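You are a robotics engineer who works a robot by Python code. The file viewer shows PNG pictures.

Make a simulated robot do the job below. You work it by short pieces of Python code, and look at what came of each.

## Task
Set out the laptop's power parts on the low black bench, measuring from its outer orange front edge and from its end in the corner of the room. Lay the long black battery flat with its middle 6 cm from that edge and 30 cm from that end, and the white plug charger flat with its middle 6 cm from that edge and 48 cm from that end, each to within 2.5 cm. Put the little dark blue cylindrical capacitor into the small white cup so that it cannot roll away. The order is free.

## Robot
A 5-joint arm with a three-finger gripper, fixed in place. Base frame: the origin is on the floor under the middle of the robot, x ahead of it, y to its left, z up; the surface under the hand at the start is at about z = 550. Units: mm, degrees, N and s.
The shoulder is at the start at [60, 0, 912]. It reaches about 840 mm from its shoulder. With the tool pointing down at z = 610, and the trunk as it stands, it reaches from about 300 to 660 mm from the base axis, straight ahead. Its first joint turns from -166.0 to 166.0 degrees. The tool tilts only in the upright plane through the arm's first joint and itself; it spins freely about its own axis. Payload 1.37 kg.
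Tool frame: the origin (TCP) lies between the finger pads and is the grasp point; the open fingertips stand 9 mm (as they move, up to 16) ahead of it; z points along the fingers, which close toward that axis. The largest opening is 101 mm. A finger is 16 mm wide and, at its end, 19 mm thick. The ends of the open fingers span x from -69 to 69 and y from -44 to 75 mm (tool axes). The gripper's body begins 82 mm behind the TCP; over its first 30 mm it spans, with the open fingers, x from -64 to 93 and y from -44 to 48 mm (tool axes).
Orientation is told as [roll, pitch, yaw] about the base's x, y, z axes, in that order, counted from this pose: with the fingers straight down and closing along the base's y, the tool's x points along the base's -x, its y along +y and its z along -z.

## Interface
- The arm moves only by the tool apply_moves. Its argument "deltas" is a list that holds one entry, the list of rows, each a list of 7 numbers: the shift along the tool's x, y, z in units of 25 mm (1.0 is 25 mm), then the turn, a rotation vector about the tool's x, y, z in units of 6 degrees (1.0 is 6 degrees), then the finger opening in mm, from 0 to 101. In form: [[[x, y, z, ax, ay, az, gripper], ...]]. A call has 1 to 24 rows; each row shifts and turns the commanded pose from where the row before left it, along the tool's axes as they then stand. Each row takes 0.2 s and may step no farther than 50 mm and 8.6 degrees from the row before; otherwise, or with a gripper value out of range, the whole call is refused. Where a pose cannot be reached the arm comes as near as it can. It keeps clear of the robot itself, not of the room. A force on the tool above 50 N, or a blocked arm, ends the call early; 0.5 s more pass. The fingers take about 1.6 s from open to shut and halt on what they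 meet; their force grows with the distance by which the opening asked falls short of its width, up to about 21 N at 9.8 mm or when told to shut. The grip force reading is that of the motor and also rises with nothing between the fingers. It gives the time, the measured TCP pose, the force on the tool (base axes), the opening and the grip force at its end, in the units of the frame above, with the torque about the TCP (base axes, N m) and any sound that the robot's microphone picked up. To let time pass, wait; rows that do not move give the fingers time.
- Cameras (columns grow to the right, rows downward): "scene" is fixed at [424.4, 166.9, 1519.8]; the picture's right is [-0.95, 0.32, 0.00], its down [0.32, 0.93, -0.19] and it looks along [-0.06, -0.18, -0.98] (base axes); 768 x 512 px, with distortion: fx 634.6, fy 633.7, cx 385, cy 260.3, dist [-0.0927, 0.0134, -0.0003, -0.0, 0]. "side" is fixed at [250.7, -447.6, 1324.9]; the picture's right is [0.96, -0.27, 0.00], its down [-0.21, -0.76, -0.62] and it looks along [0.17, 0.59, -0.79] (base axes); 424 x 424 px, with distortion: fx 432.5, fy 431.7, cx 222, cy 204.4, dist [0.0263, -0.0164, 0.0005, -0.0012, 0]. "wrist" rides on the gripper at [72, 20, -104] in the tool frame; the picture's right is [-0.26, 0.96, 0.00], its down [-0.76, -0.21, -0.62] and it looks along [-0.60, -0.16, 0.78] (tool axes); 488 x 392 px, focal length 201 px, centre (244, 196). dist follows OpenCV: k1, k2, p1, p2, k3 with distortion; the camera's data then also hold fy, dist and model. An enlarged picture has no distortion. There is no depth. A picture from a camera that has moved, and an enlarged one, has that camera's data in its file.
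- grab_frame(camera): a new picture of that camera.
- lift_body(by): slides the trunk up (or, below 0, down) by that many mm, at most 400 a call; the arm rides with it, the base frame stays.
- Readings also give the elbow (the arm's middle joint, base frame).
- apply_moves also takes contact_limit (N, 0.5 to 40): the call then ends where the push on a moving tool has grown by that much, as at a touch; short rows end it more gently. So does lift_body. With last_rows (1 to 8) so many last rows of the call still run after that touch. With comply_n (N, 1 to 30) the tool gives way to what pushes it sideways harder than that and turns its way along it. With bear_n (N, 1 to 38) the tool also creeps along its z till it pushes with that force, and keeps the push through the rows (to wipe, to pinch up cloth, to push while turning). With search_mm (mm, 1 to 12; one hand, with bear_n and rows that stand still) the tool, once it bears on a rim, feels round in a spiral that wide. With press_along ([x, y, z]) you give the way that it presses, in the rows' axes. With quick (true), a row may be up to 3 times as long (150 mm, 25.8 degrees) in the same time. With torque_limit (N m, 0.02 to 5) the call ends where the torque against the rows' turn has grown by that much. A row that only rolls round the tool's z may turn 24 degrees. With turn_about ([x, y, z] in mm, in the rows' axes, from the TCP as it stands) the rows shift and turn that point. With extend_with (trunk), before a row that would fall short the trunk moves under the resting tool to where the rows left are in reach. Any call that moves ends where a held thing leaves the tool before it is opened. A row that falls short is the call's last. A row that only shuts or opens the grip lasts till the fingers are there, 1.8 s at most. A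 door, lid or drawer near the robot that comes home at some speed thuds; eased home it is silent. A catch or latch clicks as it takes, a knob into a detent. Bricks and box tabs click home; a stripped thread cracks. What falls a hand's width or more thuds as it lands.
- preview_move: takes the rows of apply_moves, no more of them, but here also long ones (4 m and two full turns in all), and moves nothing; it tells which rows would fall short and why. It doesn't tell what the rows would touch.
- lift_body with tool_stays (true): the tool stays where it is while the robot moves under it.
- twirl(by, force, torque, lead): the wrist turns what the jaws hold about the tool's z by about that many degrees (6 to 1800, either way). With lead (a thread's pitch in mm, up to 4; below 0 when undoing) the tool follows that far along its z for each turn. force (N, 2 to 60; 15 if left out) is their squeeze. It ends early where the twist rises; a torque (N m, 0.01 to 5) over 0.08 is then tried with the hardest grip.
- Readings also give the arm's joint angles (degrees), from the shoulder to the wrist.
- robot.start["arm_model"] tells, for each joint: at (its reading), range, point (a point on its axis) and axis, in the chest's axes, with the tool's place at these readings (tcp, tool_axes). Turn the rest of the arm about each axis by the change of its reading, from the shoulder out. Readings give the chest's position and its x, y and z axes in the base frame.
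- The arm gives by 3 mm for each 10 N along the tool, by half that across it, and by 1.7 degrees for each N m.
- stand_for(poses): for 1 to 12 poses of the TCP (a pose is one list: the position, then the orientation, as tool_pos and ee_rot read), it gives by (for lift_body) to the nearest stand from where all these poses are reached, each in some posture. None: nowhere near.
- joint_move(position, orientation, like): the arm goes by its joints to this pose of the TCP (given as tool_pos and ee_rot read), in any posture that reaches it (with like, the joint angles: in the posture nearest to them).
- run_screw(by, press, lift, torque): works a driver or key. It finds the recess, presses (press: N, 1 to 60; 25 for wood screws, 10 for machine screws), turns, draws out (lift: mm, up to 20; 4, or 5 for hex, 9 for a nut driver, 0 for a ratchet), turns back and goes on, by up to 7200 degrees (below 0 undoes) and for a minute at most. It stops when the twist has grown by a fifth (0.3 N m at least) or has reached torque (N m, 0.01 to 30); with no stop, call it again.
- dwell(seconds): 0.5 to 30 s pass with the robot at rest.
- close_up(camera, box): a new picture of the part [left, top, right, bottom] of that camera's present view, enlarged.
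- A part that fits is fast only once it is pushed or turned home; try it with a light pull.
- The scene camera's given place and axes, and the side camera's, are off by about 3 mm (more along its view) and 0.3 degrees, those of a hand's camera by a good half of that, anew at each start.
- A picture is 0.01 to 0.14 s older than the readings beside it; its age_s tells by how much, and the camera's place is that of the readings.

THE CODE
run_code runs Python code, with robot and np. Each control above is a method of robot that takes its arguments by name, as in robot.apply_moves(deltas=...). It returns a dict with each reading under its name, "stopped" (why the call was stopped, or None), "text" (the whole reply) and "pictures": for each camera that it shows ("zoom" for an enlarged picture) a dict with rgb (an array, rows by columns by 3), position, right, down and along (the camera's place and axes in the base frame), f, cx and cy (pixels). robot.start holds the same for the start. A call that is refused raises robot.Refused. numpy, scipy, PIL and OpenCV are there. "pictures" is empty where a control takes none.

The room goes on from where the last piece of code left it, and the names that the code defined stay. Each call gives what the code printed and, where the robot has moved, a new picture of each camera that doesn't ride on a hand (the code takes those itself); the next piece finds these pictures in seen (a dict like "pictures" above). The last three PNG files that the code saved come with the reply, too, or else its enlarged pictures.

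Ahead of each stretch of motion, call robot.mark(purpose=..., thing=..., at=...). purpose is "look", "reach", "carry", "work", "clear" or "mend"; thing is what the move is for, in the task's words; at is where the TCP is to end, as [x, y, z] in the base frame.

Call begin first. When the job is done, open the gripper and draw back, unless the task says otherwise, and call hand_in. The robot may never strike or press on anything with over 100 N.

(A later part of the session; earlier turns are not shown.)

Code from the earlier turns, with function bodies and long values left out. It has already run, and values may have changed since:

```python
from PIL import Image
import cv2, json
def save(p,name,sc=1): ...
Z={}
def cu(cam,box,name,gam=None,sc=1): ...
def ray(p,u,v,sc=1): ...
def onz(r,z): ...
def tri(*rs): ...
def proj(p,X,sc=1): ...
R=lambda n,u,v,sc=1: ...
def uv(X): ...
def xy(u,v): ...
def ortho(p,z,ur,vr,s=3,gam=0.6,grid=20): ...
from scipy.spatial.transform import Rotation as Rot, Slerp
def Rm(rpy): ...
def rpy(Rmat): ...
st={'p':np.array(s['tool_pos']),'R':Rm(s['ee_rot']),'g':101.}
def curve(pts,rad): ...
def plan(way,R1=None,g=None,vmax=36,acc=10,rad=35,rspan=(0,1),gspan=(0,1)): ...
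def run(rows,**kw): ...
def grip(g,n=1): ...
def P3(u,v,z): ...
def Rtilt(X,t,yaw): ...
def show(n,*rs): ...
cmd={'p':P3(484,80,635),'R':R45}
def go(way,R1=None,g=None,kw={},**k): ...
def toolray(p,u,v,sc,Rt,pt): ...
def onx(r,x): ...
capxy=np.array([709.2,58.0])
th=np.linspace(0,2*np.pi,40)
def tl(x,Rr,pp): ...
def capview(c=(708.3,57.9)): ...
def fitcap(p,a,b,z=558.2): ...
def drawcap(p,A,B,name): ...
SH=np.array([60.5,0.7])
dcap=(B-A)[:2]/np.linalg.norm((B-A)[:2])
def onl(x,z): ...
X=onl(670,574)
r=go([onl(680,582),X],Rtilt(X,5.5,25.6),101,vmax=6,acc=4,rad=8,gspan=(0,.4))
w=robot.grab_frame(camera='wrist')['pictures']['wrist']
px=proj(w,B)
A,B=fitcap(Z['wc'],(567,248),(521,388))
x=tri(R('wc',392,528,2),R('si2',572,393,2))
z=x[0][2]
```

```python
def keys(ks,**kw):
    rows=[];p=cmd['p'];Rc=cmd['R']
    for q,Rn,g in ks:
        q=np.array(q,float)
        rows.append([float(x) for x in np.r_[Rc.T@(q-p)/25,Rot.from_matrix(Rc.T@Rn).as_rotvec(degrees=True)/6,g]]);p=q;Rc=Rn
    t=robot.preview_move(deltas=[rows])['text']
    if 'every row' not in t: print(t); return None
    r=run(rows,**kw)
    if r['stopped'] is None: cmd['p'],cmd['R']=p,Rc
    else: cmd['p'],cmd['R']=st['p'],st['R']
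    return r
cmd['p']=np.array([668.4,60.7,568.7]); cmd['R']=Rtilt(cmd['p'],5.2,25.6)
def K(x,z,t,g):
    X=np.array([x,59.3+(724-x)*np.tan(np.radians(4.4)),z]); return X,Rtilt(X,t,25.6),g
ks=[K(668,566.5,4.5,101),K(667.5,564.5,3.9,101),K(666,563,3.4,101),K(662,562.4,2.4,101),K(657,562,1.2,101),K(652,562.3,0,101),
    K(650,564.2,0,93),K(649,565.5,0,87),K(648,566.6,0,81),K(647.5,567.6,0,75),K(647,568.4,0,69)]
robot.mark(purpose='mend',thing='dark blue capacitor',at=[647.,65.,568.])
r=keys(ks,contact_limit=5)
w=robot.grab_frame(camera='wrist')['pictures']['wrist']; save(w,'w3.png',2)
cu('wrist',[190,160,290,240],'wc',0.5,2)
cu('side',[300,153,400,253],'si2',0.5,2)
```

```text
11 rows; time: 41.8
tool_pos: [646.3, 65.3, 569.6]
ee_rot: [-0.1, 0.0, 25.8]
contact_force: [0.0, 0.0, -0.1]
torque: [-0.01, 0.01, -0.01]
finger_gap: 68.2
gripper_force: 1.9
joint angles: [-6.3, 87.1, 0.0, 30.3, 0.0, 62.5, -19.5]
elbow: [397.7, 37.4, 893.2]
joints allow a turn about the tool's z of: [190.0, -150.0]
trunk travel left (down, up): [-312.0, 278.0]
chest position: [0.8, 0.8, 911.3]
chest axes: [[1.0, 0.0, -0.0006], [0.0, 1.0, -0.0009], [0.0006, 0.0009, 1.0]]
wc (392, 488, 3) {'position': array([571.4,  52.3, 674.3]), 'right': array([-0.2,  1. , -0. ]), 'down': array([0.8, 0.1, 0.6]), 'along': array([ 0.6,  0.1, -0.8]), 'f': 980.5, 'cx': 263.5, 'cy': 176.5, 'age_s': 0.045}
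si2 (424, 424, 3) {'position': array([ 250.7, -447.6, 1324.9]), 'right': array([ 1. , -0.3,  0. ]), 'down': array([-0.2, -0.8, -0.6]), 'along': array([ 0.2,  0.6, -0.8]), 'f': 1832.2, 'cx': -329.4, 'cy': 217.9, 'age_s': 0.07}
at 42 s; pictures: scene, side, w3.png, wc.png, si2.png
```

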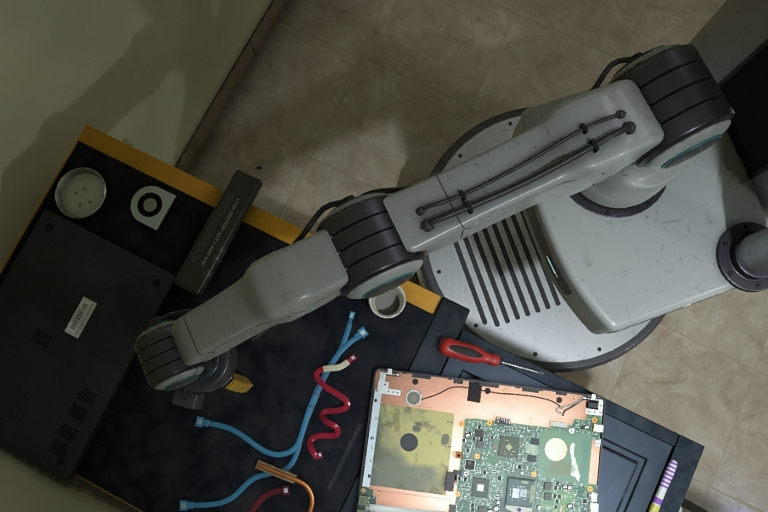

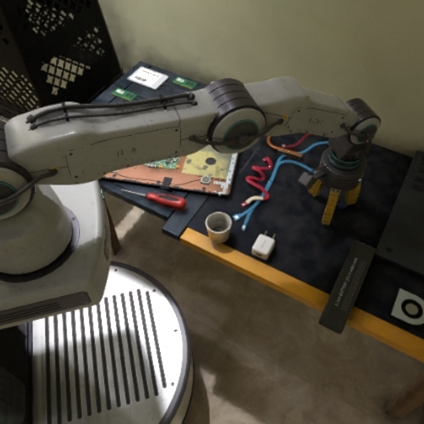

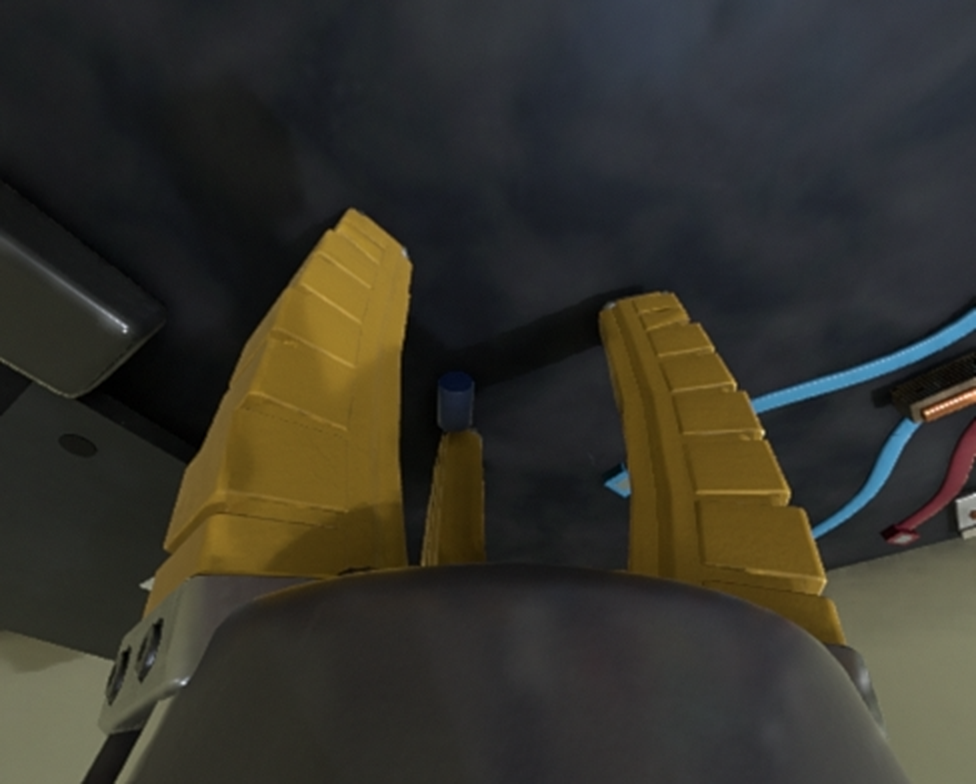

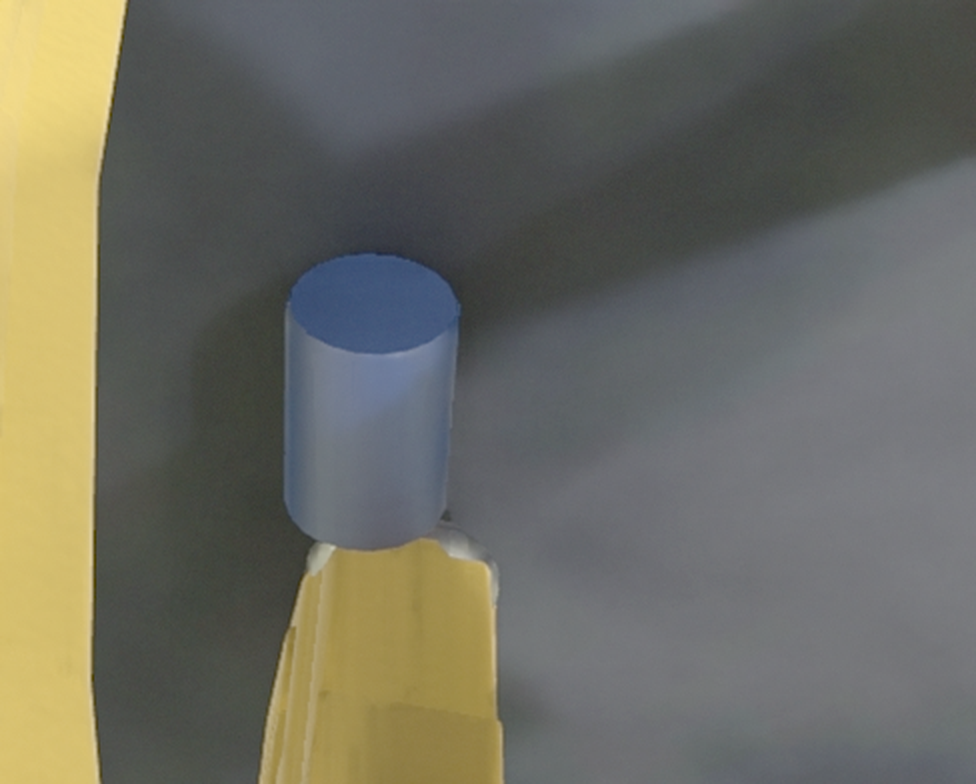

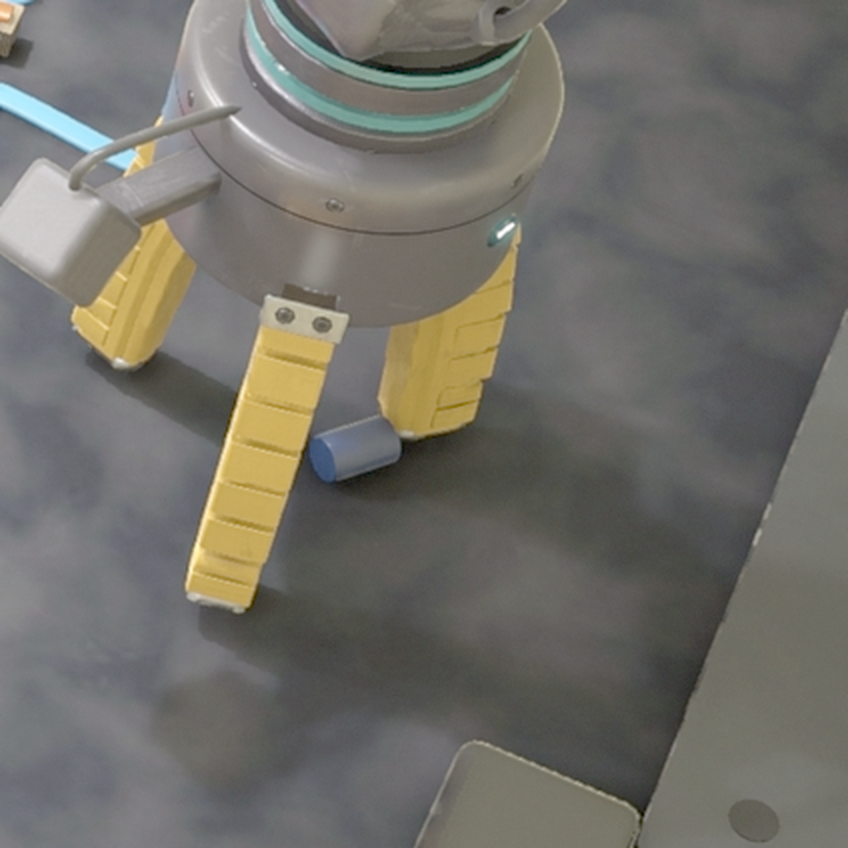

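```python
A,B=fitcap(Z['wc'],(374,303),(365,497),557.5); drawcap(Z['wc'],A,B,'wc.png')
fitcap(Z['si2'],(322,458),(388,440),557.5)
show('near end',R('wc',374,303,2),R('si2',322,458,2))
x=tri(R('wc',320,552,2),R('si2',405,434,2)); print('tip corner',x[0],tl(x,st['R'],st['p']))
z=x[0][2]; print(onz(R('wc',310,560,2),z),onz(R('wc',495,570,2),z))
```

```text
ends [660.1  56.7 557.5] [679.7  58.6 557.5] len 19.7 dir 5.6 mid [669.9  57.7 557.5]
ends [661.7  56.  557.5] [681.2  56.9 557.5] len 19.5 dir 2.4 mid [671.5  56.4 557.5]
near end [662.2  57.  555.5] [381.5 243. ] [0.5, 0.5]
tip corner [685.   55.9 559.5] (array([-30.7, -25.3,  10.2]), 39.8, [0.4, 0.4])
[685.6  55.  559.5] [683.9  70.1 559.5]
at 42 s; pictures: fit.png
```

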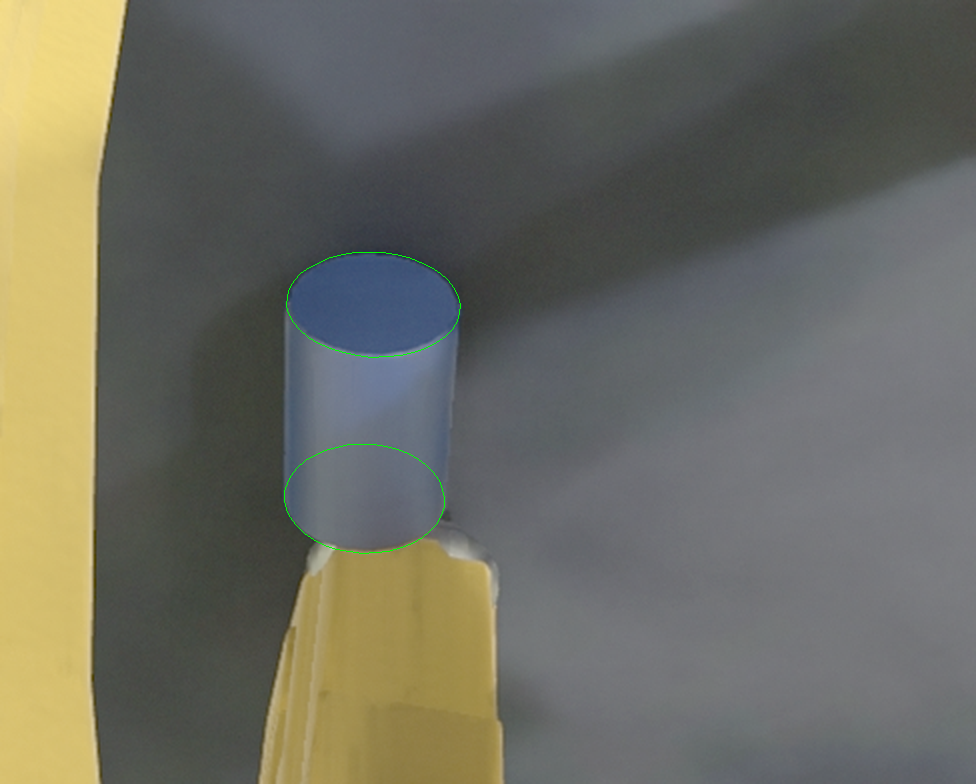

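```python
def KV(x,y,z,yaw,g): return np.array([x,y,z]),Rm([0,0,yaw]),g
ks=[KV(650,63,568.2,28,69),KV(651,58.5,567.8,32.5,69),KV(651,56,567.5,35,63)]+[KV(x,56-(651-x)*.087,567.5,35,g) for x,g in[(650.5,57),(650,51),(649,45),(648,39),(647,33)]]
robot.mark(purpose='mend',thing='dark blue capacitor',at=[647.,55.7,567.5])
r=keys(ks,contact_limit=5)
w=robot.grab_frame(camera='wrist')['pictures']['wrist']; save(w,'w3.png',2)
cu('wrist',[194,135,294,215],'wc',0.5,2)
cu('side',[295,170,367,242],'si2',0.5,2)
```

```text
8 rows; time: 44.6
tool_pos: [645.7, 55.6, 569.3]
ee_rot: [0.1, 0.0, 35.4]
contact_force: [0.6, 0.8, -0.3]
torque: [-0.03, -0.02, 0.01]
finger_gap: 33.3
gripper_force: 2.9
joint angles: [-5.3, 86.9, 0.0, 30.9, 0.0, 62.2, -30.0]
elbow: [395.3, 32.2, 892.9]
joints allow a turn about the tool's z of: [200.0, -140.0]
trunk travel left (down, up): [-312.0, 278.0]
chest position: [0.7, 0.8, 911.3]
chest axes: [[1.0, 0.0, -0.0006], [0.0, 1.0, -0.0009], [0.0006, 0.0009, 1.0]]
wc (392, 488, 3) {'position': array([575.5,  30.4, 672.5]), 'right': array([-0.3,  0.9,  0. ]), 'down': array([0.7, 0.3, 0.6]), 'along': array([ 0.6,  0.2, -0.8]), 'f': 980.5, 'cx': 244.0, 'cy': 298.5, 'age_s': 0.032}
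si2 (424, 424, 3) {'position': array([ 250.7, -447.6, 1324.9]), 'right': array([ 1. , -0.3,  0. ]), 'down': array([-0.2, -0.8, -0.6]), 'along': array([ 0.2,  0.6, -0.8]), 'f': 2542.2, 'cx': -428.0, 'cy': 202.6, 'age_s': 0.057}
at 45 s; pictures: scene, side, w3.png, wc.png, si2.png
```

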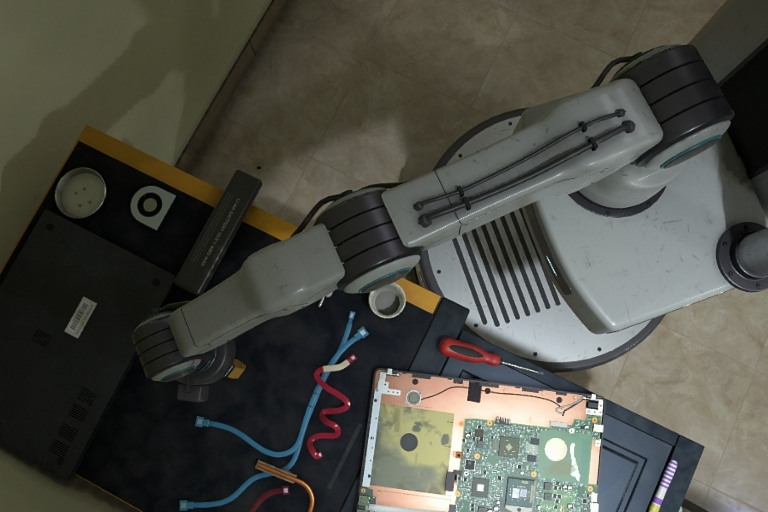

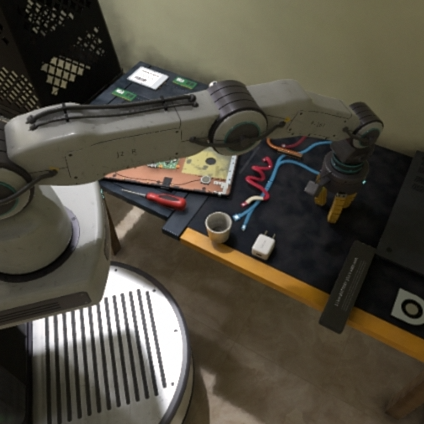

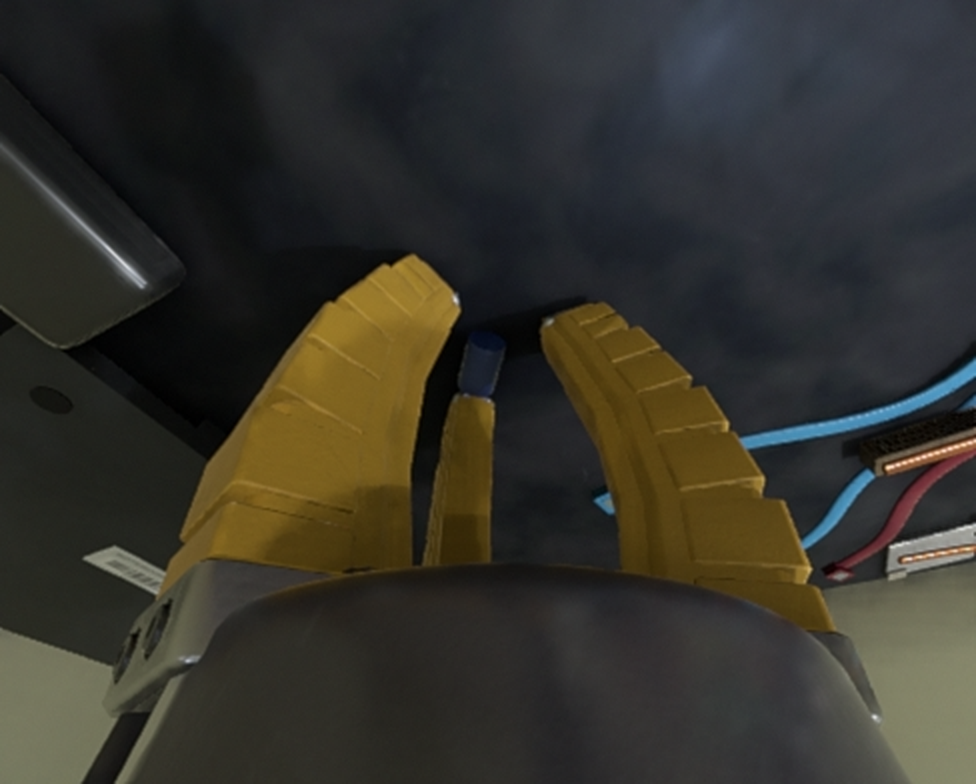

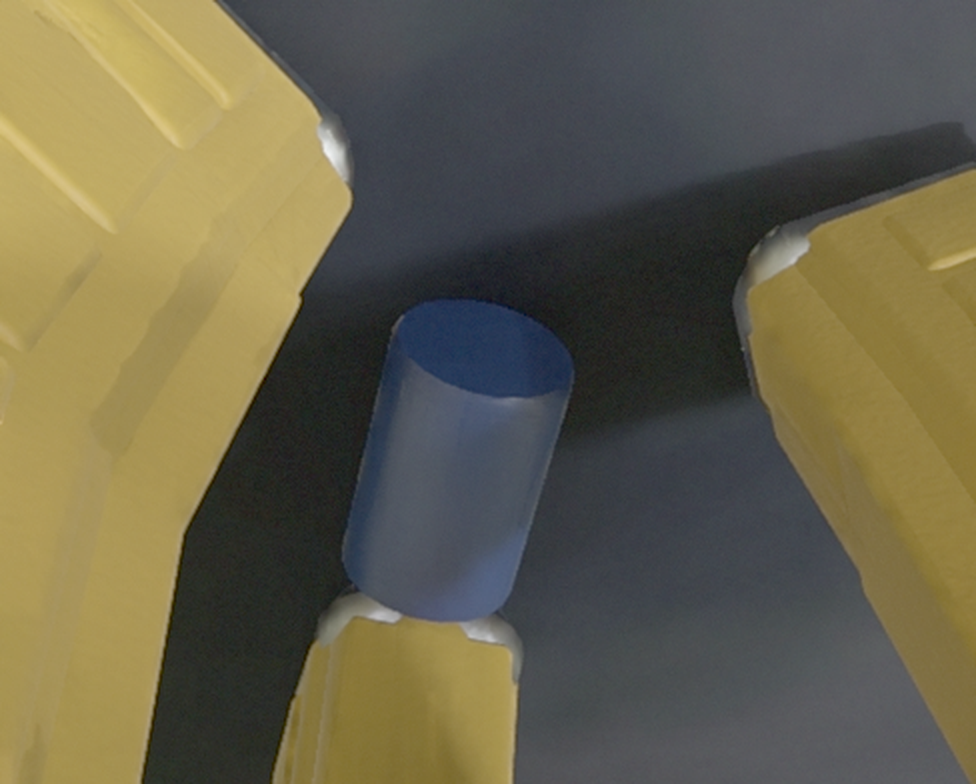

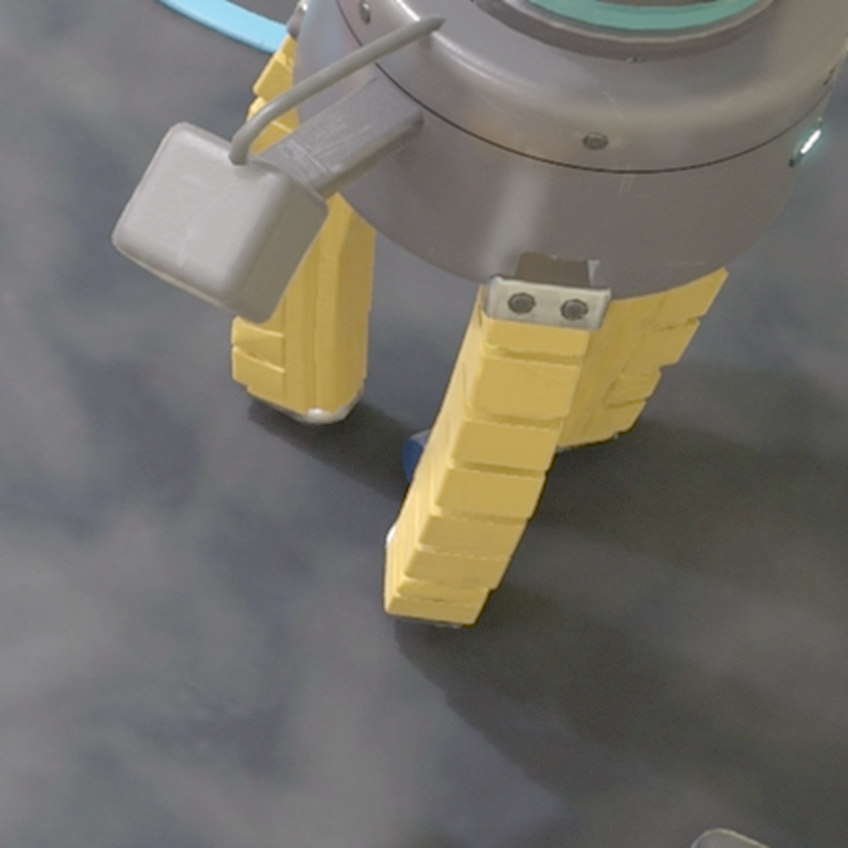

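```python
A,B=fitcap(Z['wc'],(484,348),(428,563),557)
robot.mark(purpose='reach',thing='dark blue capacitor',at=[649.,56.,566.])
ks=[KV(x,55.9,z,35,g) for x,z,g in[(648,566.3,33),(649,565.2,28),(650,564.2,28),(650,563.2,28),(650,562.2,28),(650,561.2,28)]]
r=keys(ks,contact_limit=3)
w=robot.grab_frame(camera='wrist')['pictures']['wrist']
cu('wrist',[194,135,294,215],'wc',0.5,2)
cu('side',[295,170,367,242],'si2',0.5,2)
```

```text
ends [640.8  53.8 557. ] [659.5  56.1 557. ] len 18.9 dir 7.2 mid [650.1  55.  557. ]
6 rows; time: 46.3
tool_pos: [648.6, 55.0, 564.8]
ee_rot: [0.1, 0.1, 35.4]
contact_force: [0.7, 1.3, 1.8]
torque: [0.02, -0.02, -0.01]
finger_gap: 28.2
gripper_force: 3.6
joint angles: [-5.3, 89.5, 0.0, 25.6, 0.0, 64.9, -29.9]
elbow: [395.4, 31.9, 880.5]
joints allow a turn about the tool's z of: [200.0, -140.0]
trunk travel left (down, up): [-312.0, 278.0]
chest position: [0.6, 0.9, 911.3]
chest axes: [[1.0, 0.0001, -0.0005], [-0.0001, 1.0, -0.0009], [0.0005, 0.0009, 1.0]]
stopped in row 6: the force on the tool changed by as much as was asked; the commanded pose now lies on the row's line, as far along as the tool got
wc (392, 488, 3) {'position': array([578.4,  30. , 669.8]), 'right': array([-0.3,  0.9, -0. ]), 'down': array([0.7, 0.3, 0.6]), 'along': array([ 0.6,  0.2, -0.8]), 'f': 980.5, 'cx': 244.0, 'cy': 298.5, 'age_s': 0.018}
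si2 (424, 424, 3) {'position': array([ 250.7, -447.6, 1324.9]), 'right': array([ 1. , -0.3,  0. ]), 'down': array([-0.2, -0.8, -0.6]), 'along': array([ 0.2,  0.6, -0.8]), 'f': 2542.2, 'cx': -428.0, 'cy': 202.6, 'age_s': 0.043}
at 46 s; pictures: scene, side, wc.png, si2.png
```

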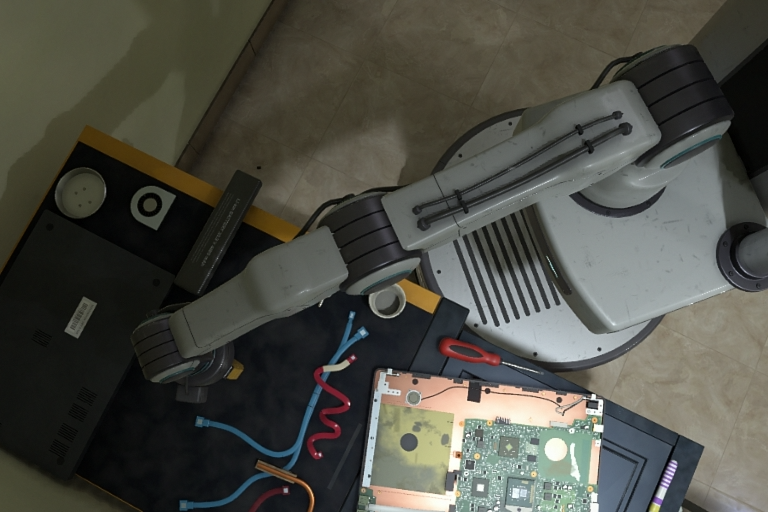

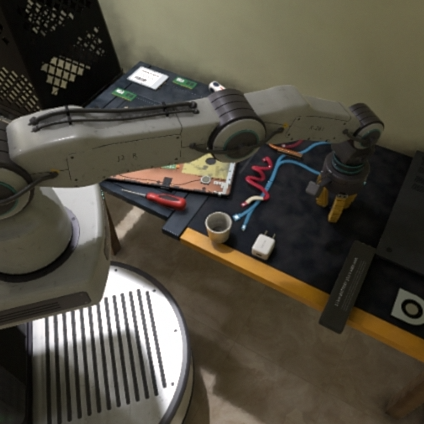

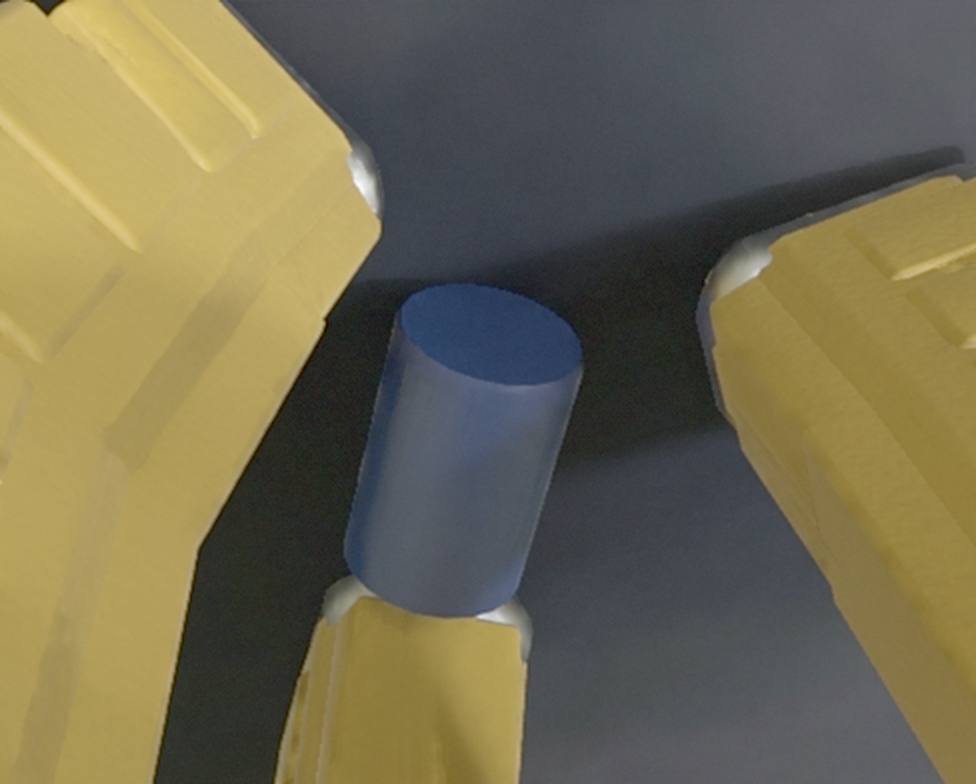

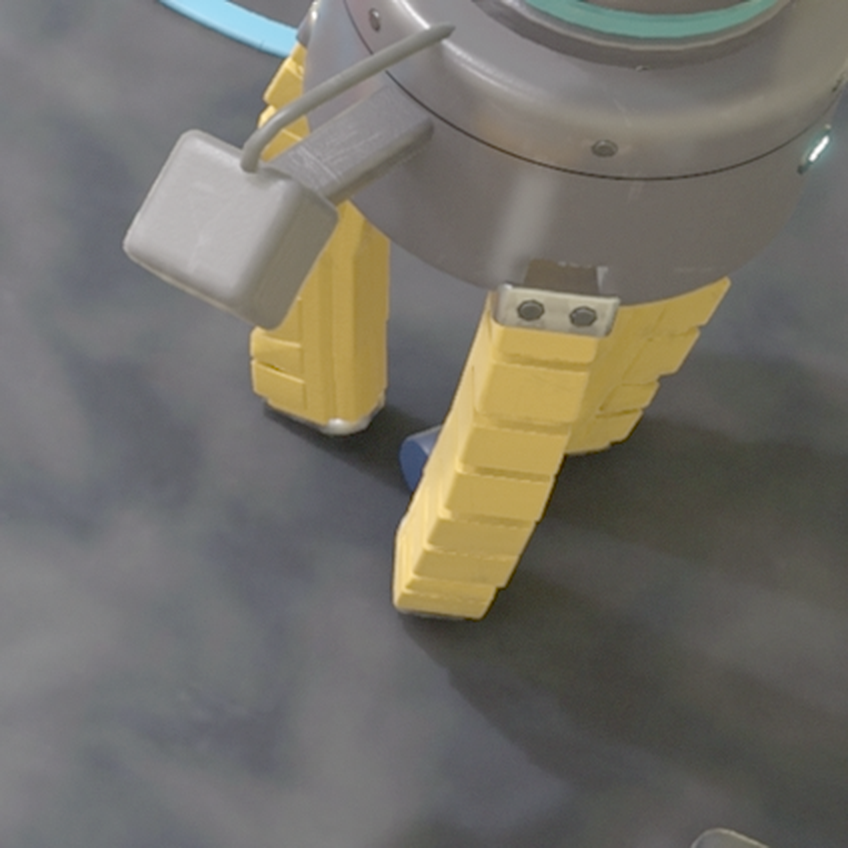

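```python
r=run([[0,0,.3/25,0,0,0,22.],[0,0,.3/25,0,0,0,17.],[0,0,0,0,0,0,12.],[0,0,0,0,0,0,12.],[0,0,0,0,0,0,12.]])
w=robot.grab_frame(camera='wrist')['pictures']['wrist']
cu('wrist',[194,135,294,215],'wc',0.5,2)
```

```text
5 rows; time: 48.2
tool_pos: [648.5, 55.1, 564.3]
ee_rot: [0.0, 0.2, 35.3]
contact_force: [0.7, 0.2, 0.5]
mean force: [0.46, 0.04, 1.28]
torque: [0.0, 0.03, 0.0]
finger_gap: 13.7
gripper_force: 8.3
joint angles: [-5.4, 89.9, 0.0, 24.7, 0.0, 65.5, -29.9]
elbow: [396.3, 30.9, 878.5]
joints allow a turn about the tool's z of: [200.0, -140.0]
trunk travel left (down, up): [-312.0, 278.0]
chest position: [0.7, 0.8, 911.3]
chest axes: [[1.0, 0.0, -0.0006], [0.0, 1.0, -0.0009], [0.0006, 0.0009, 1.0]]
wc (392, 488, 3) {'position': array([578.5,  30.3, 669.1]), 'right': array([-0.3,  0.9,  0. ]), 'down': array([0.7, 0.3, 0.6]), 'along': array([ 0.6,  0.2, -0.8]), 'f': 980.5, 'cx': 244.0, 'cy': 298.5, 'age_s': 0.026}
at 48 s; pictures: scene, side, wc.png
```

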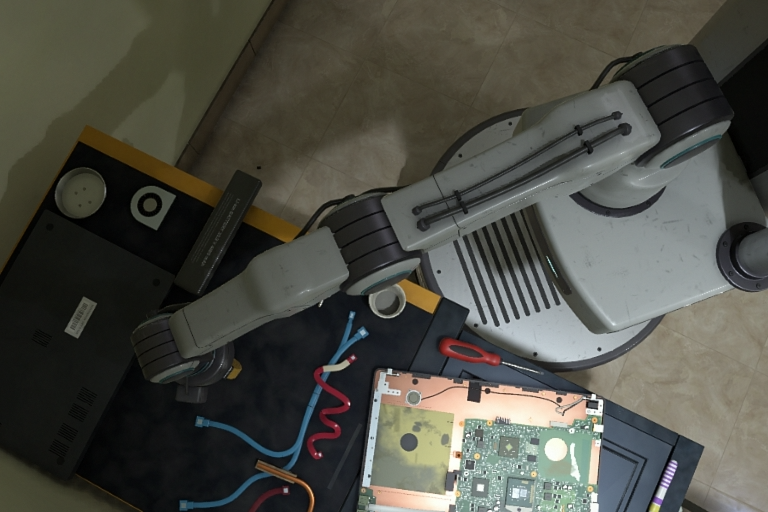

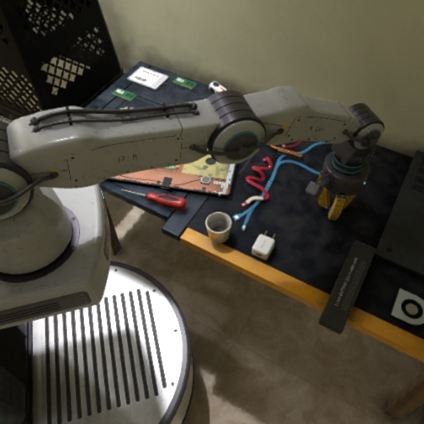

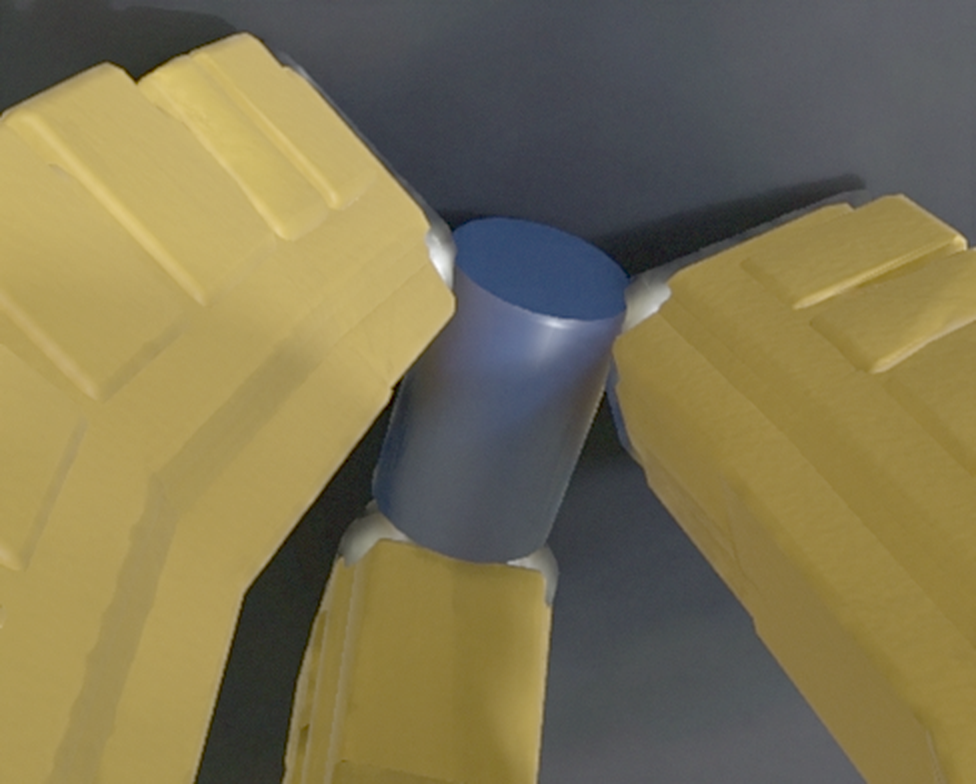

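```python
cupxy=xy(579,47.5)
cmd['p'],cmd['R']=st['p'],Rm([0,0,35])
robot.mark(purpose='carry',thing='dark blue capacitor',at=[float(cupxy[0]),float(cupxy[1]),616.])
r=go([st['p']+[0,0,12],st['p']+[-5,0,26]],None,12,vmax=10,acc=4,rad=8)
w=robot.grab_frame(camera='wrist')['pictures']['wrist']
cu('wrist',[194,135,294,215],'wc',0.5,2)
cu('side',[295,170,367,242],'si2',0.5,2)
```

```text
6 rows; time: 49.9
tool_pos: [643.8, 56.4, 590.7]
ee_rot: [-0.1, 0.1, 35.3]
contact_force: [-0.6, 0.1, -0.5]
torque: [0.0, -0.02, -0.01]
finger_gap: 13.7
gripper_force: 7.2
joint angles: [-5.4, 82.1, 0.0, 37.1, 0.0, 60.9, -29.8]
elbow: [398.9, 32.1, 923.7]
joints allow a turn about the tool's z of: [200.0, -140.0]
trunk travel left (down, up): [-312.0, 278.0]
chest position: [0.8, 0.8, 911.3]
chest axes: [[1.0, 0.0, -0.0006], [0.0, 1.0, -0.0009], [0.0006, 0.0009, 1.0]]
uv [394.1 229.6] err [0.3 1.3 0.4]
wc (392, 488, 3) {'position': array([572.4,  30.9, 696.2]), 'right': array([-0.3,  0.9, -0. ]), 'down': array([0.7, 0.3, 0.6]), 'along': array([ 0.6,  0.2, -0.8]), 'f': 980.5, 'cx': 244.0, 'cy': 298.5, 'age_s': 0.026}
si2 (424, 424, 3) {'position': array([ 250.7, -447.6, 1324.9]), 'right': array([ 1. , -0.3,  0. ]), 'down': array([-0.2, -0.8, -0.6]), 'along': array([ 0.2,  0.6, -0.8]), 'f': 2542.2, 'cx': -428.0, 'cy': 202.6, 'age_s': 0.084}
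at 50 s; pictures: scene, side, wc.png, si2.png
```

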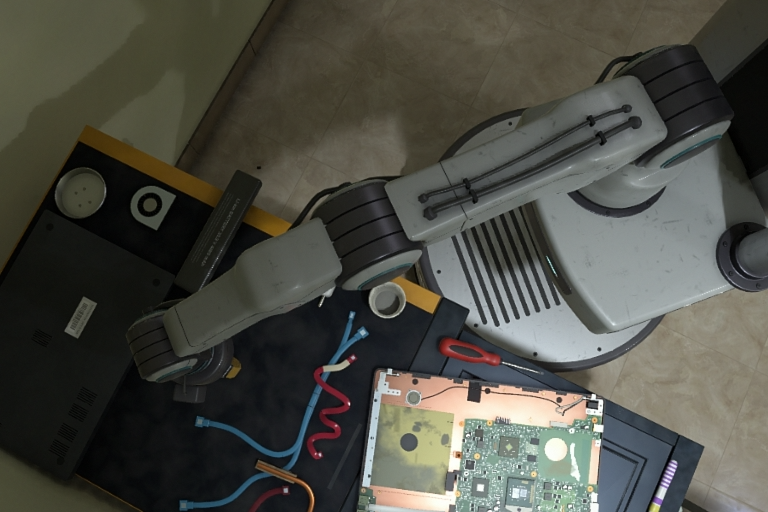

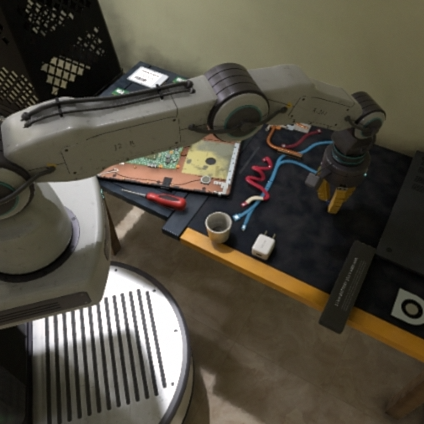

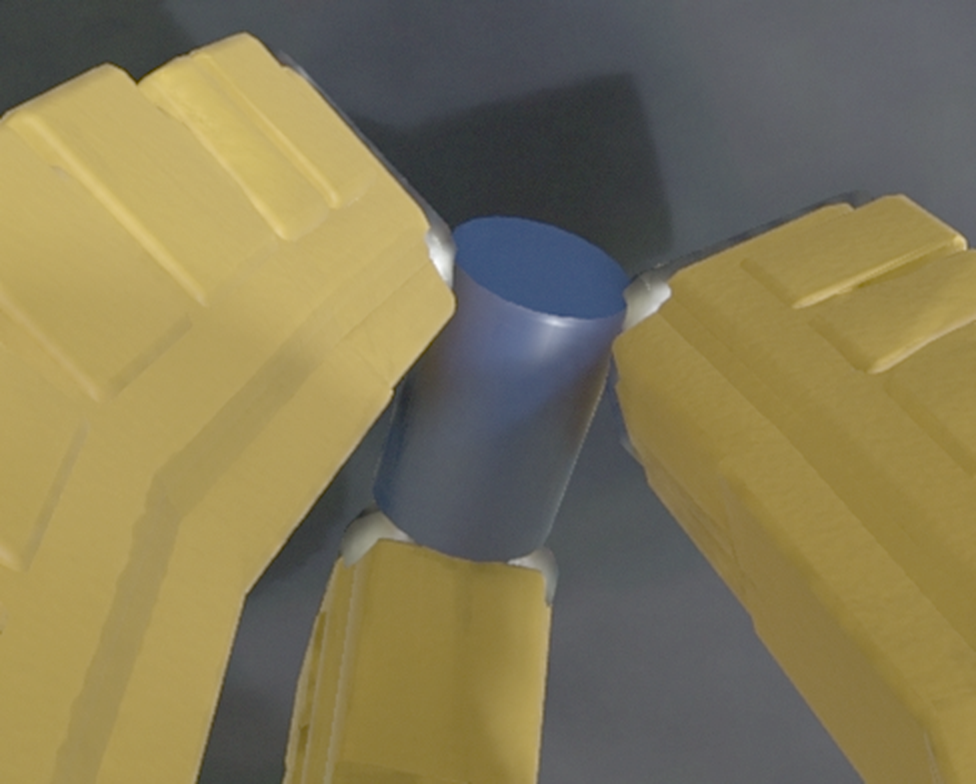

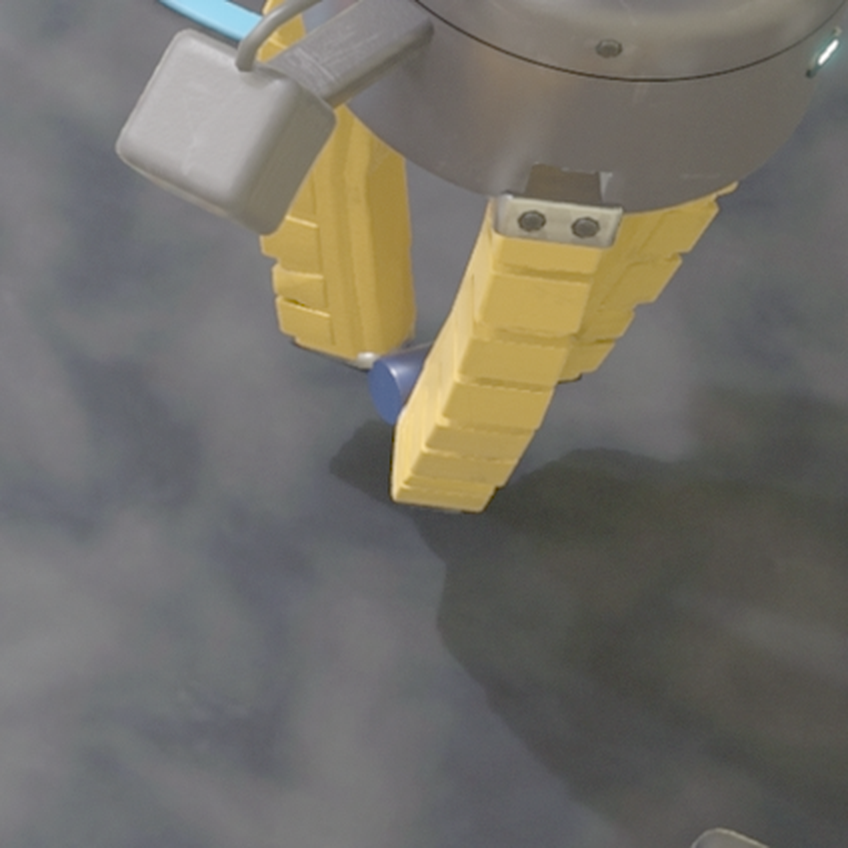

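```python
T=np.r_[cupxy+[1,0],624.]
way=[np.array([625,56,634.]),np.r_[T[:2],638],T]
st['p'],st['R']=cmd['p'],cmd['R']
t=robot.preview_move(deltas=[plan(way,None,12,vmax=26,acc=6,rad=25)])['text']; print(T,t)
if 'every row' in t:
    r=go(way,None,12,vmax=26,acc=6,rad=25)
w=robot.grab_frame(camera='wrist')['pictures']['wrist']
p=cu('wrist',[174,100,314,220],'wc',0.6,2)
cu('side',[180,170,260,250],'si2',0.6,2)
Image.fromarray(np.hstack([ortho(q,598,(530,630),(0,100),5) for q in (p,Z['si2'])])).save('o2.png')
```

```text
[385.3  58.8 624. ] every row is in reach
16 rows; time: 53.3
tool_pos: [385.1, 58.9, 624.2]
ee_rot: [-0.1, 0.2, 35.3]
contact_force: [0.1, 0.5, 0.2]
torque: [0.01, 0.03, 0.03]
finger_gap: 13.7
gripper_force: 7.4
joint angles: [-10.0, 46.8, 0.0, 127.6, 0.0, 5.8, -25.2]
elbow: [326.3, 46.3, 1119.9]
joints allow a turn about the tool's z of: [190.0, -140.0]
trunk travel left (down, up): [-312.0, 278.0]
chest position: [0.2, 0.8, 911.3]
chest axes: [[1.0, 0.0, 0.0], [0.0, 1.0, -0.0009], [0.0, 0.0009, 1.0]]
uv [578.6  48.1] err [-0.2  0.1  0.2]
wc (392, 488, 3) {'position': array([313.5,  32.7, 730.1]), 'right': array([-0.3,  0.9, -0. ]), 'down': array([0.7, 0.3, 0.6]), 'along': array([ 0.6,  0.2, -0.8]), 'f': 656.3, 'cx': 244.0, 'cy': 313.6, 'age_s': 0.027}
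si2 (424, 424, 3) {'position': array([ 250.7, -447.6, 1324.9]), 'right': array([ 1. , -0.3,  0. ]), 'down': array([-0.2, -0.8, -0.6]), 'along': array([ 0.2,  0.6, -0.8]), 'f': 2287.4, 'cx': 222.5, 'cy': 182.3, 'age_s': 0.052}
at 53 s; pictures: scene, side, wc.png, si2.png, o2.png
```

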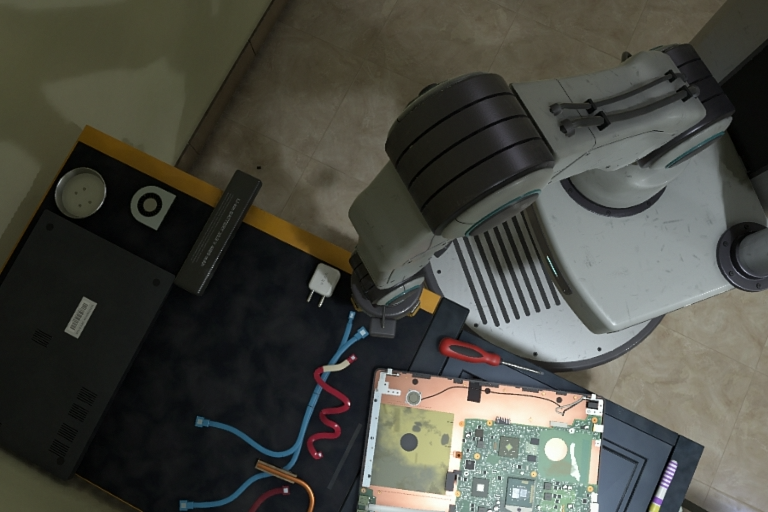

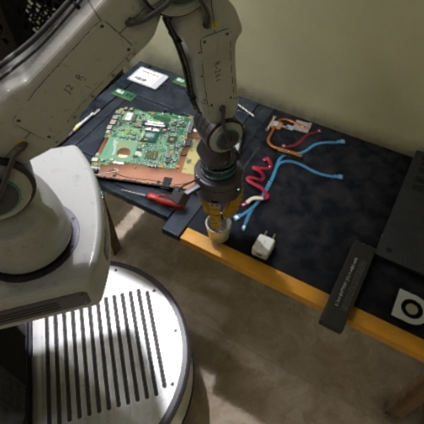

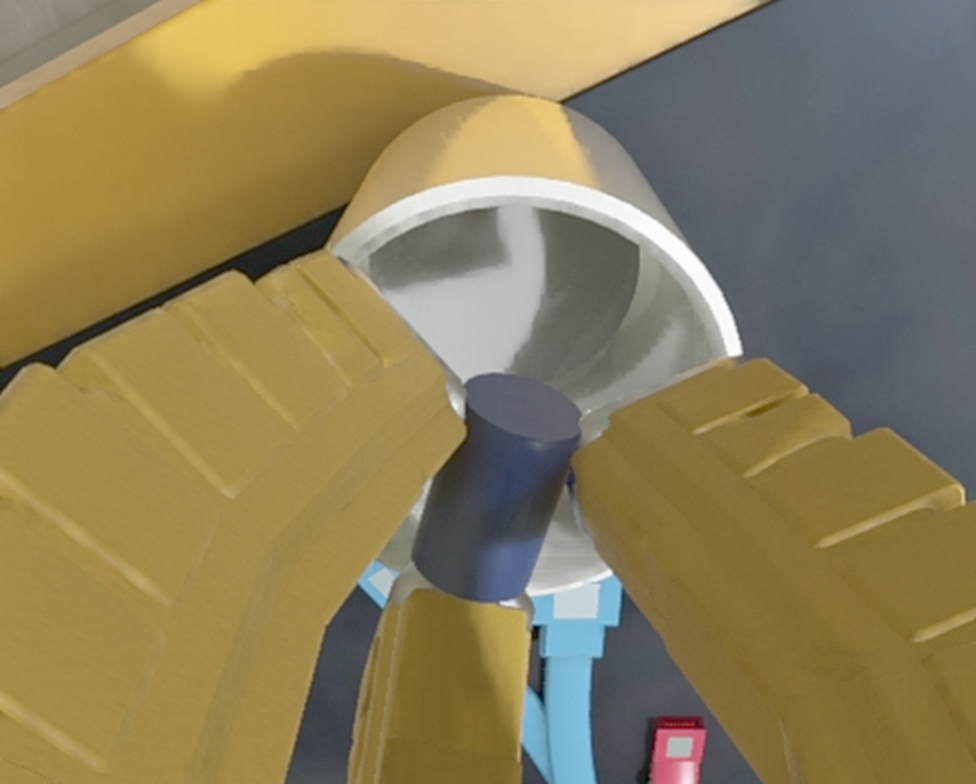

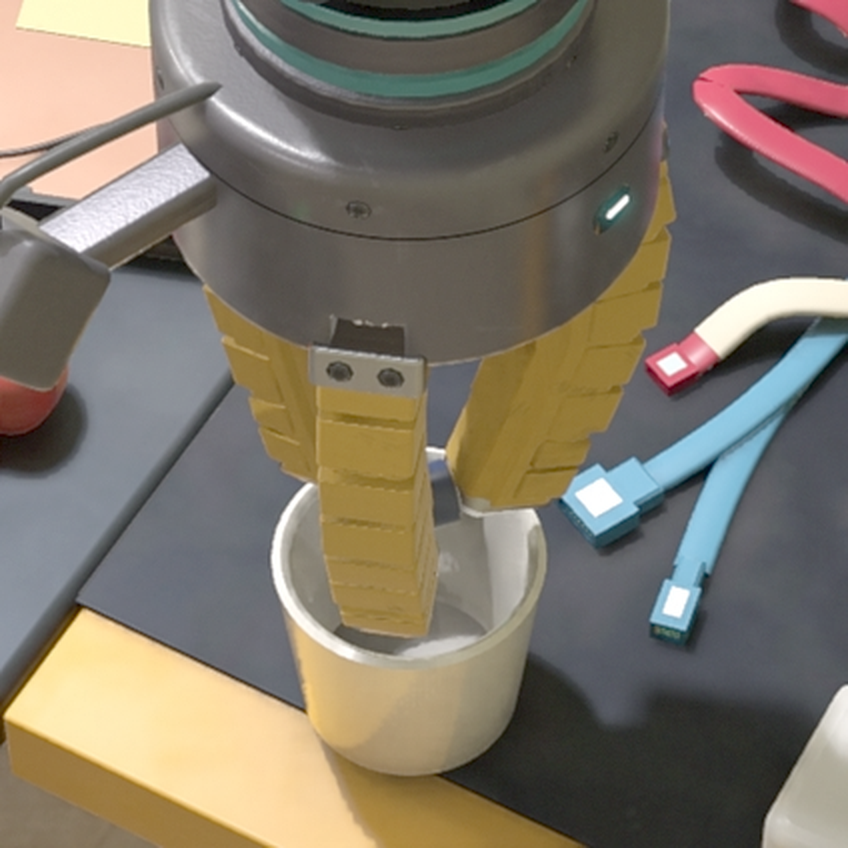

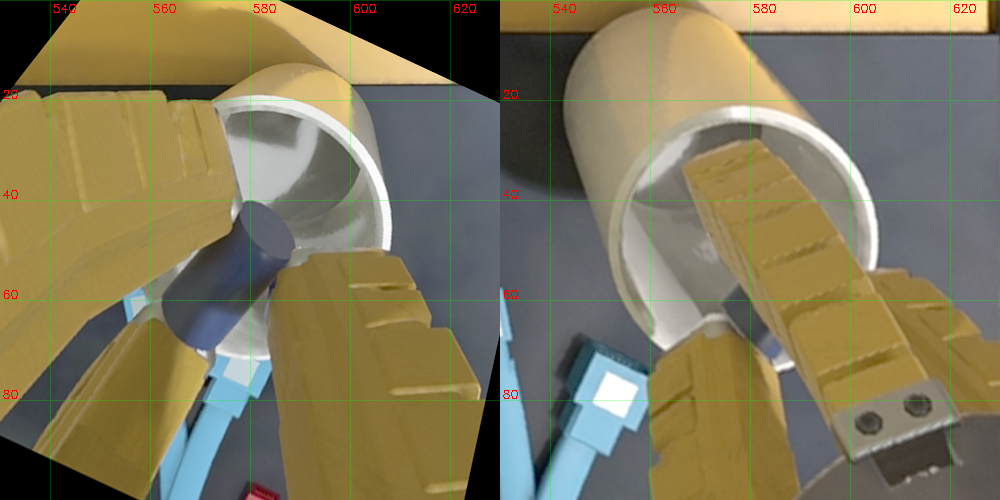

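```python
r=go([np.array([384.8,58.8,616.])],None,12,vmax=4,acc=4,kw=dict(contact_limit=2.5))
robot.mark(purpose='clear',thing='dark blue capacitor',at=[384.8,58.8,616.])
r=grip(28,2)
w=robot.grab_frame(camera='wrist')['pictures']['wrist']
p=cu('wrist',[174,100,314,220],'wc',0.6,2)
cu('side',[180,170,260,250],'si2',0.6,2)
```

```text
4 rows; time: 54.5
tool_pos: [384.5, 58.3, 616.9]
ee_rot: [-0.1, 0.1, 35.3]
contact_force: [0.0, 0.4, -0.1]
torque: [-0.01, -0.03, 0.02]
finger_gap: 13.7
gripper_force: 7.6
joint angles: [-10.1, 48.1, 0.0, 127.4, 0.0, 4.6, -25.1]
elbow: [332.3, 47.8, 1113.0]
joints allow a turn about the tool's z of: [190.0, -140.0]
trunk travel left (down, up): [-312.0, 278.0]
chest position: [0.2, 0.8, 911.3]
chest axes: [[1.0, 0.0, 0.0], [0.0, 1.0, -0.0009], [0.0, 0.0009, 1.0]]
uv [578.6  47.3] err [-0.3 -0.5  0.9]
2 rows; time: 55.5
tool_pos: [384.4, 58.7, 616.7]
ee_rot: [-0.1, 0.2, 35.3]
contact_force: [-0.3, 0.3, -0.1]
mean force: [-0.04, 0.0, 0.22]
torque: [0.0, 0.04, -0.01]
finger_gap: 27.4
gripper_force: 3.4
joint angles: [-10.2, 48.2, 0.0, 127.3, 0.0, 4.6, -25.0]
elbow: [328.4, 51.6, 1111.7]
joints allow a turn about the tool's z of: [190.0, -140.0]
trunk travel left (down, up): [-312.0, 278.0]
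chest position: [0.2, 0.8, 911.3]
chest axes: [[1.0, 0.0, 0.0], [0.0, 1.0, -0.0009], [0.0, 0.0009, 1.0]]
wc (392, 488, 3) {'position': array([313.8,  35.1, 722. ]), 'right': array([-0.3,  0.9,  0. ]), 'down': array([0.7, 0.3, 0.6]), 'along': array([ 0.6,  0.2, -0.8]), 'f': 656.3, 'cx': 244.0, 'cy': 313.6, 'age_s': 0.016}
si2 (424, 424, 3) {'position': array([ 250.7, -447.6, 1324.9]), 'right': array([ 1. , -0.3,  0. ]), 'down': array([-0.2, -0.8, -0.6]), 'along': array([ 0.2,  0.6, -0.8]), 'f': 2287.4, 'cx': 222.5, 'cy': 182.3, 'age_s': 0.041}
at 56 s; pictures: scene, side, wc.png, si2.png
```

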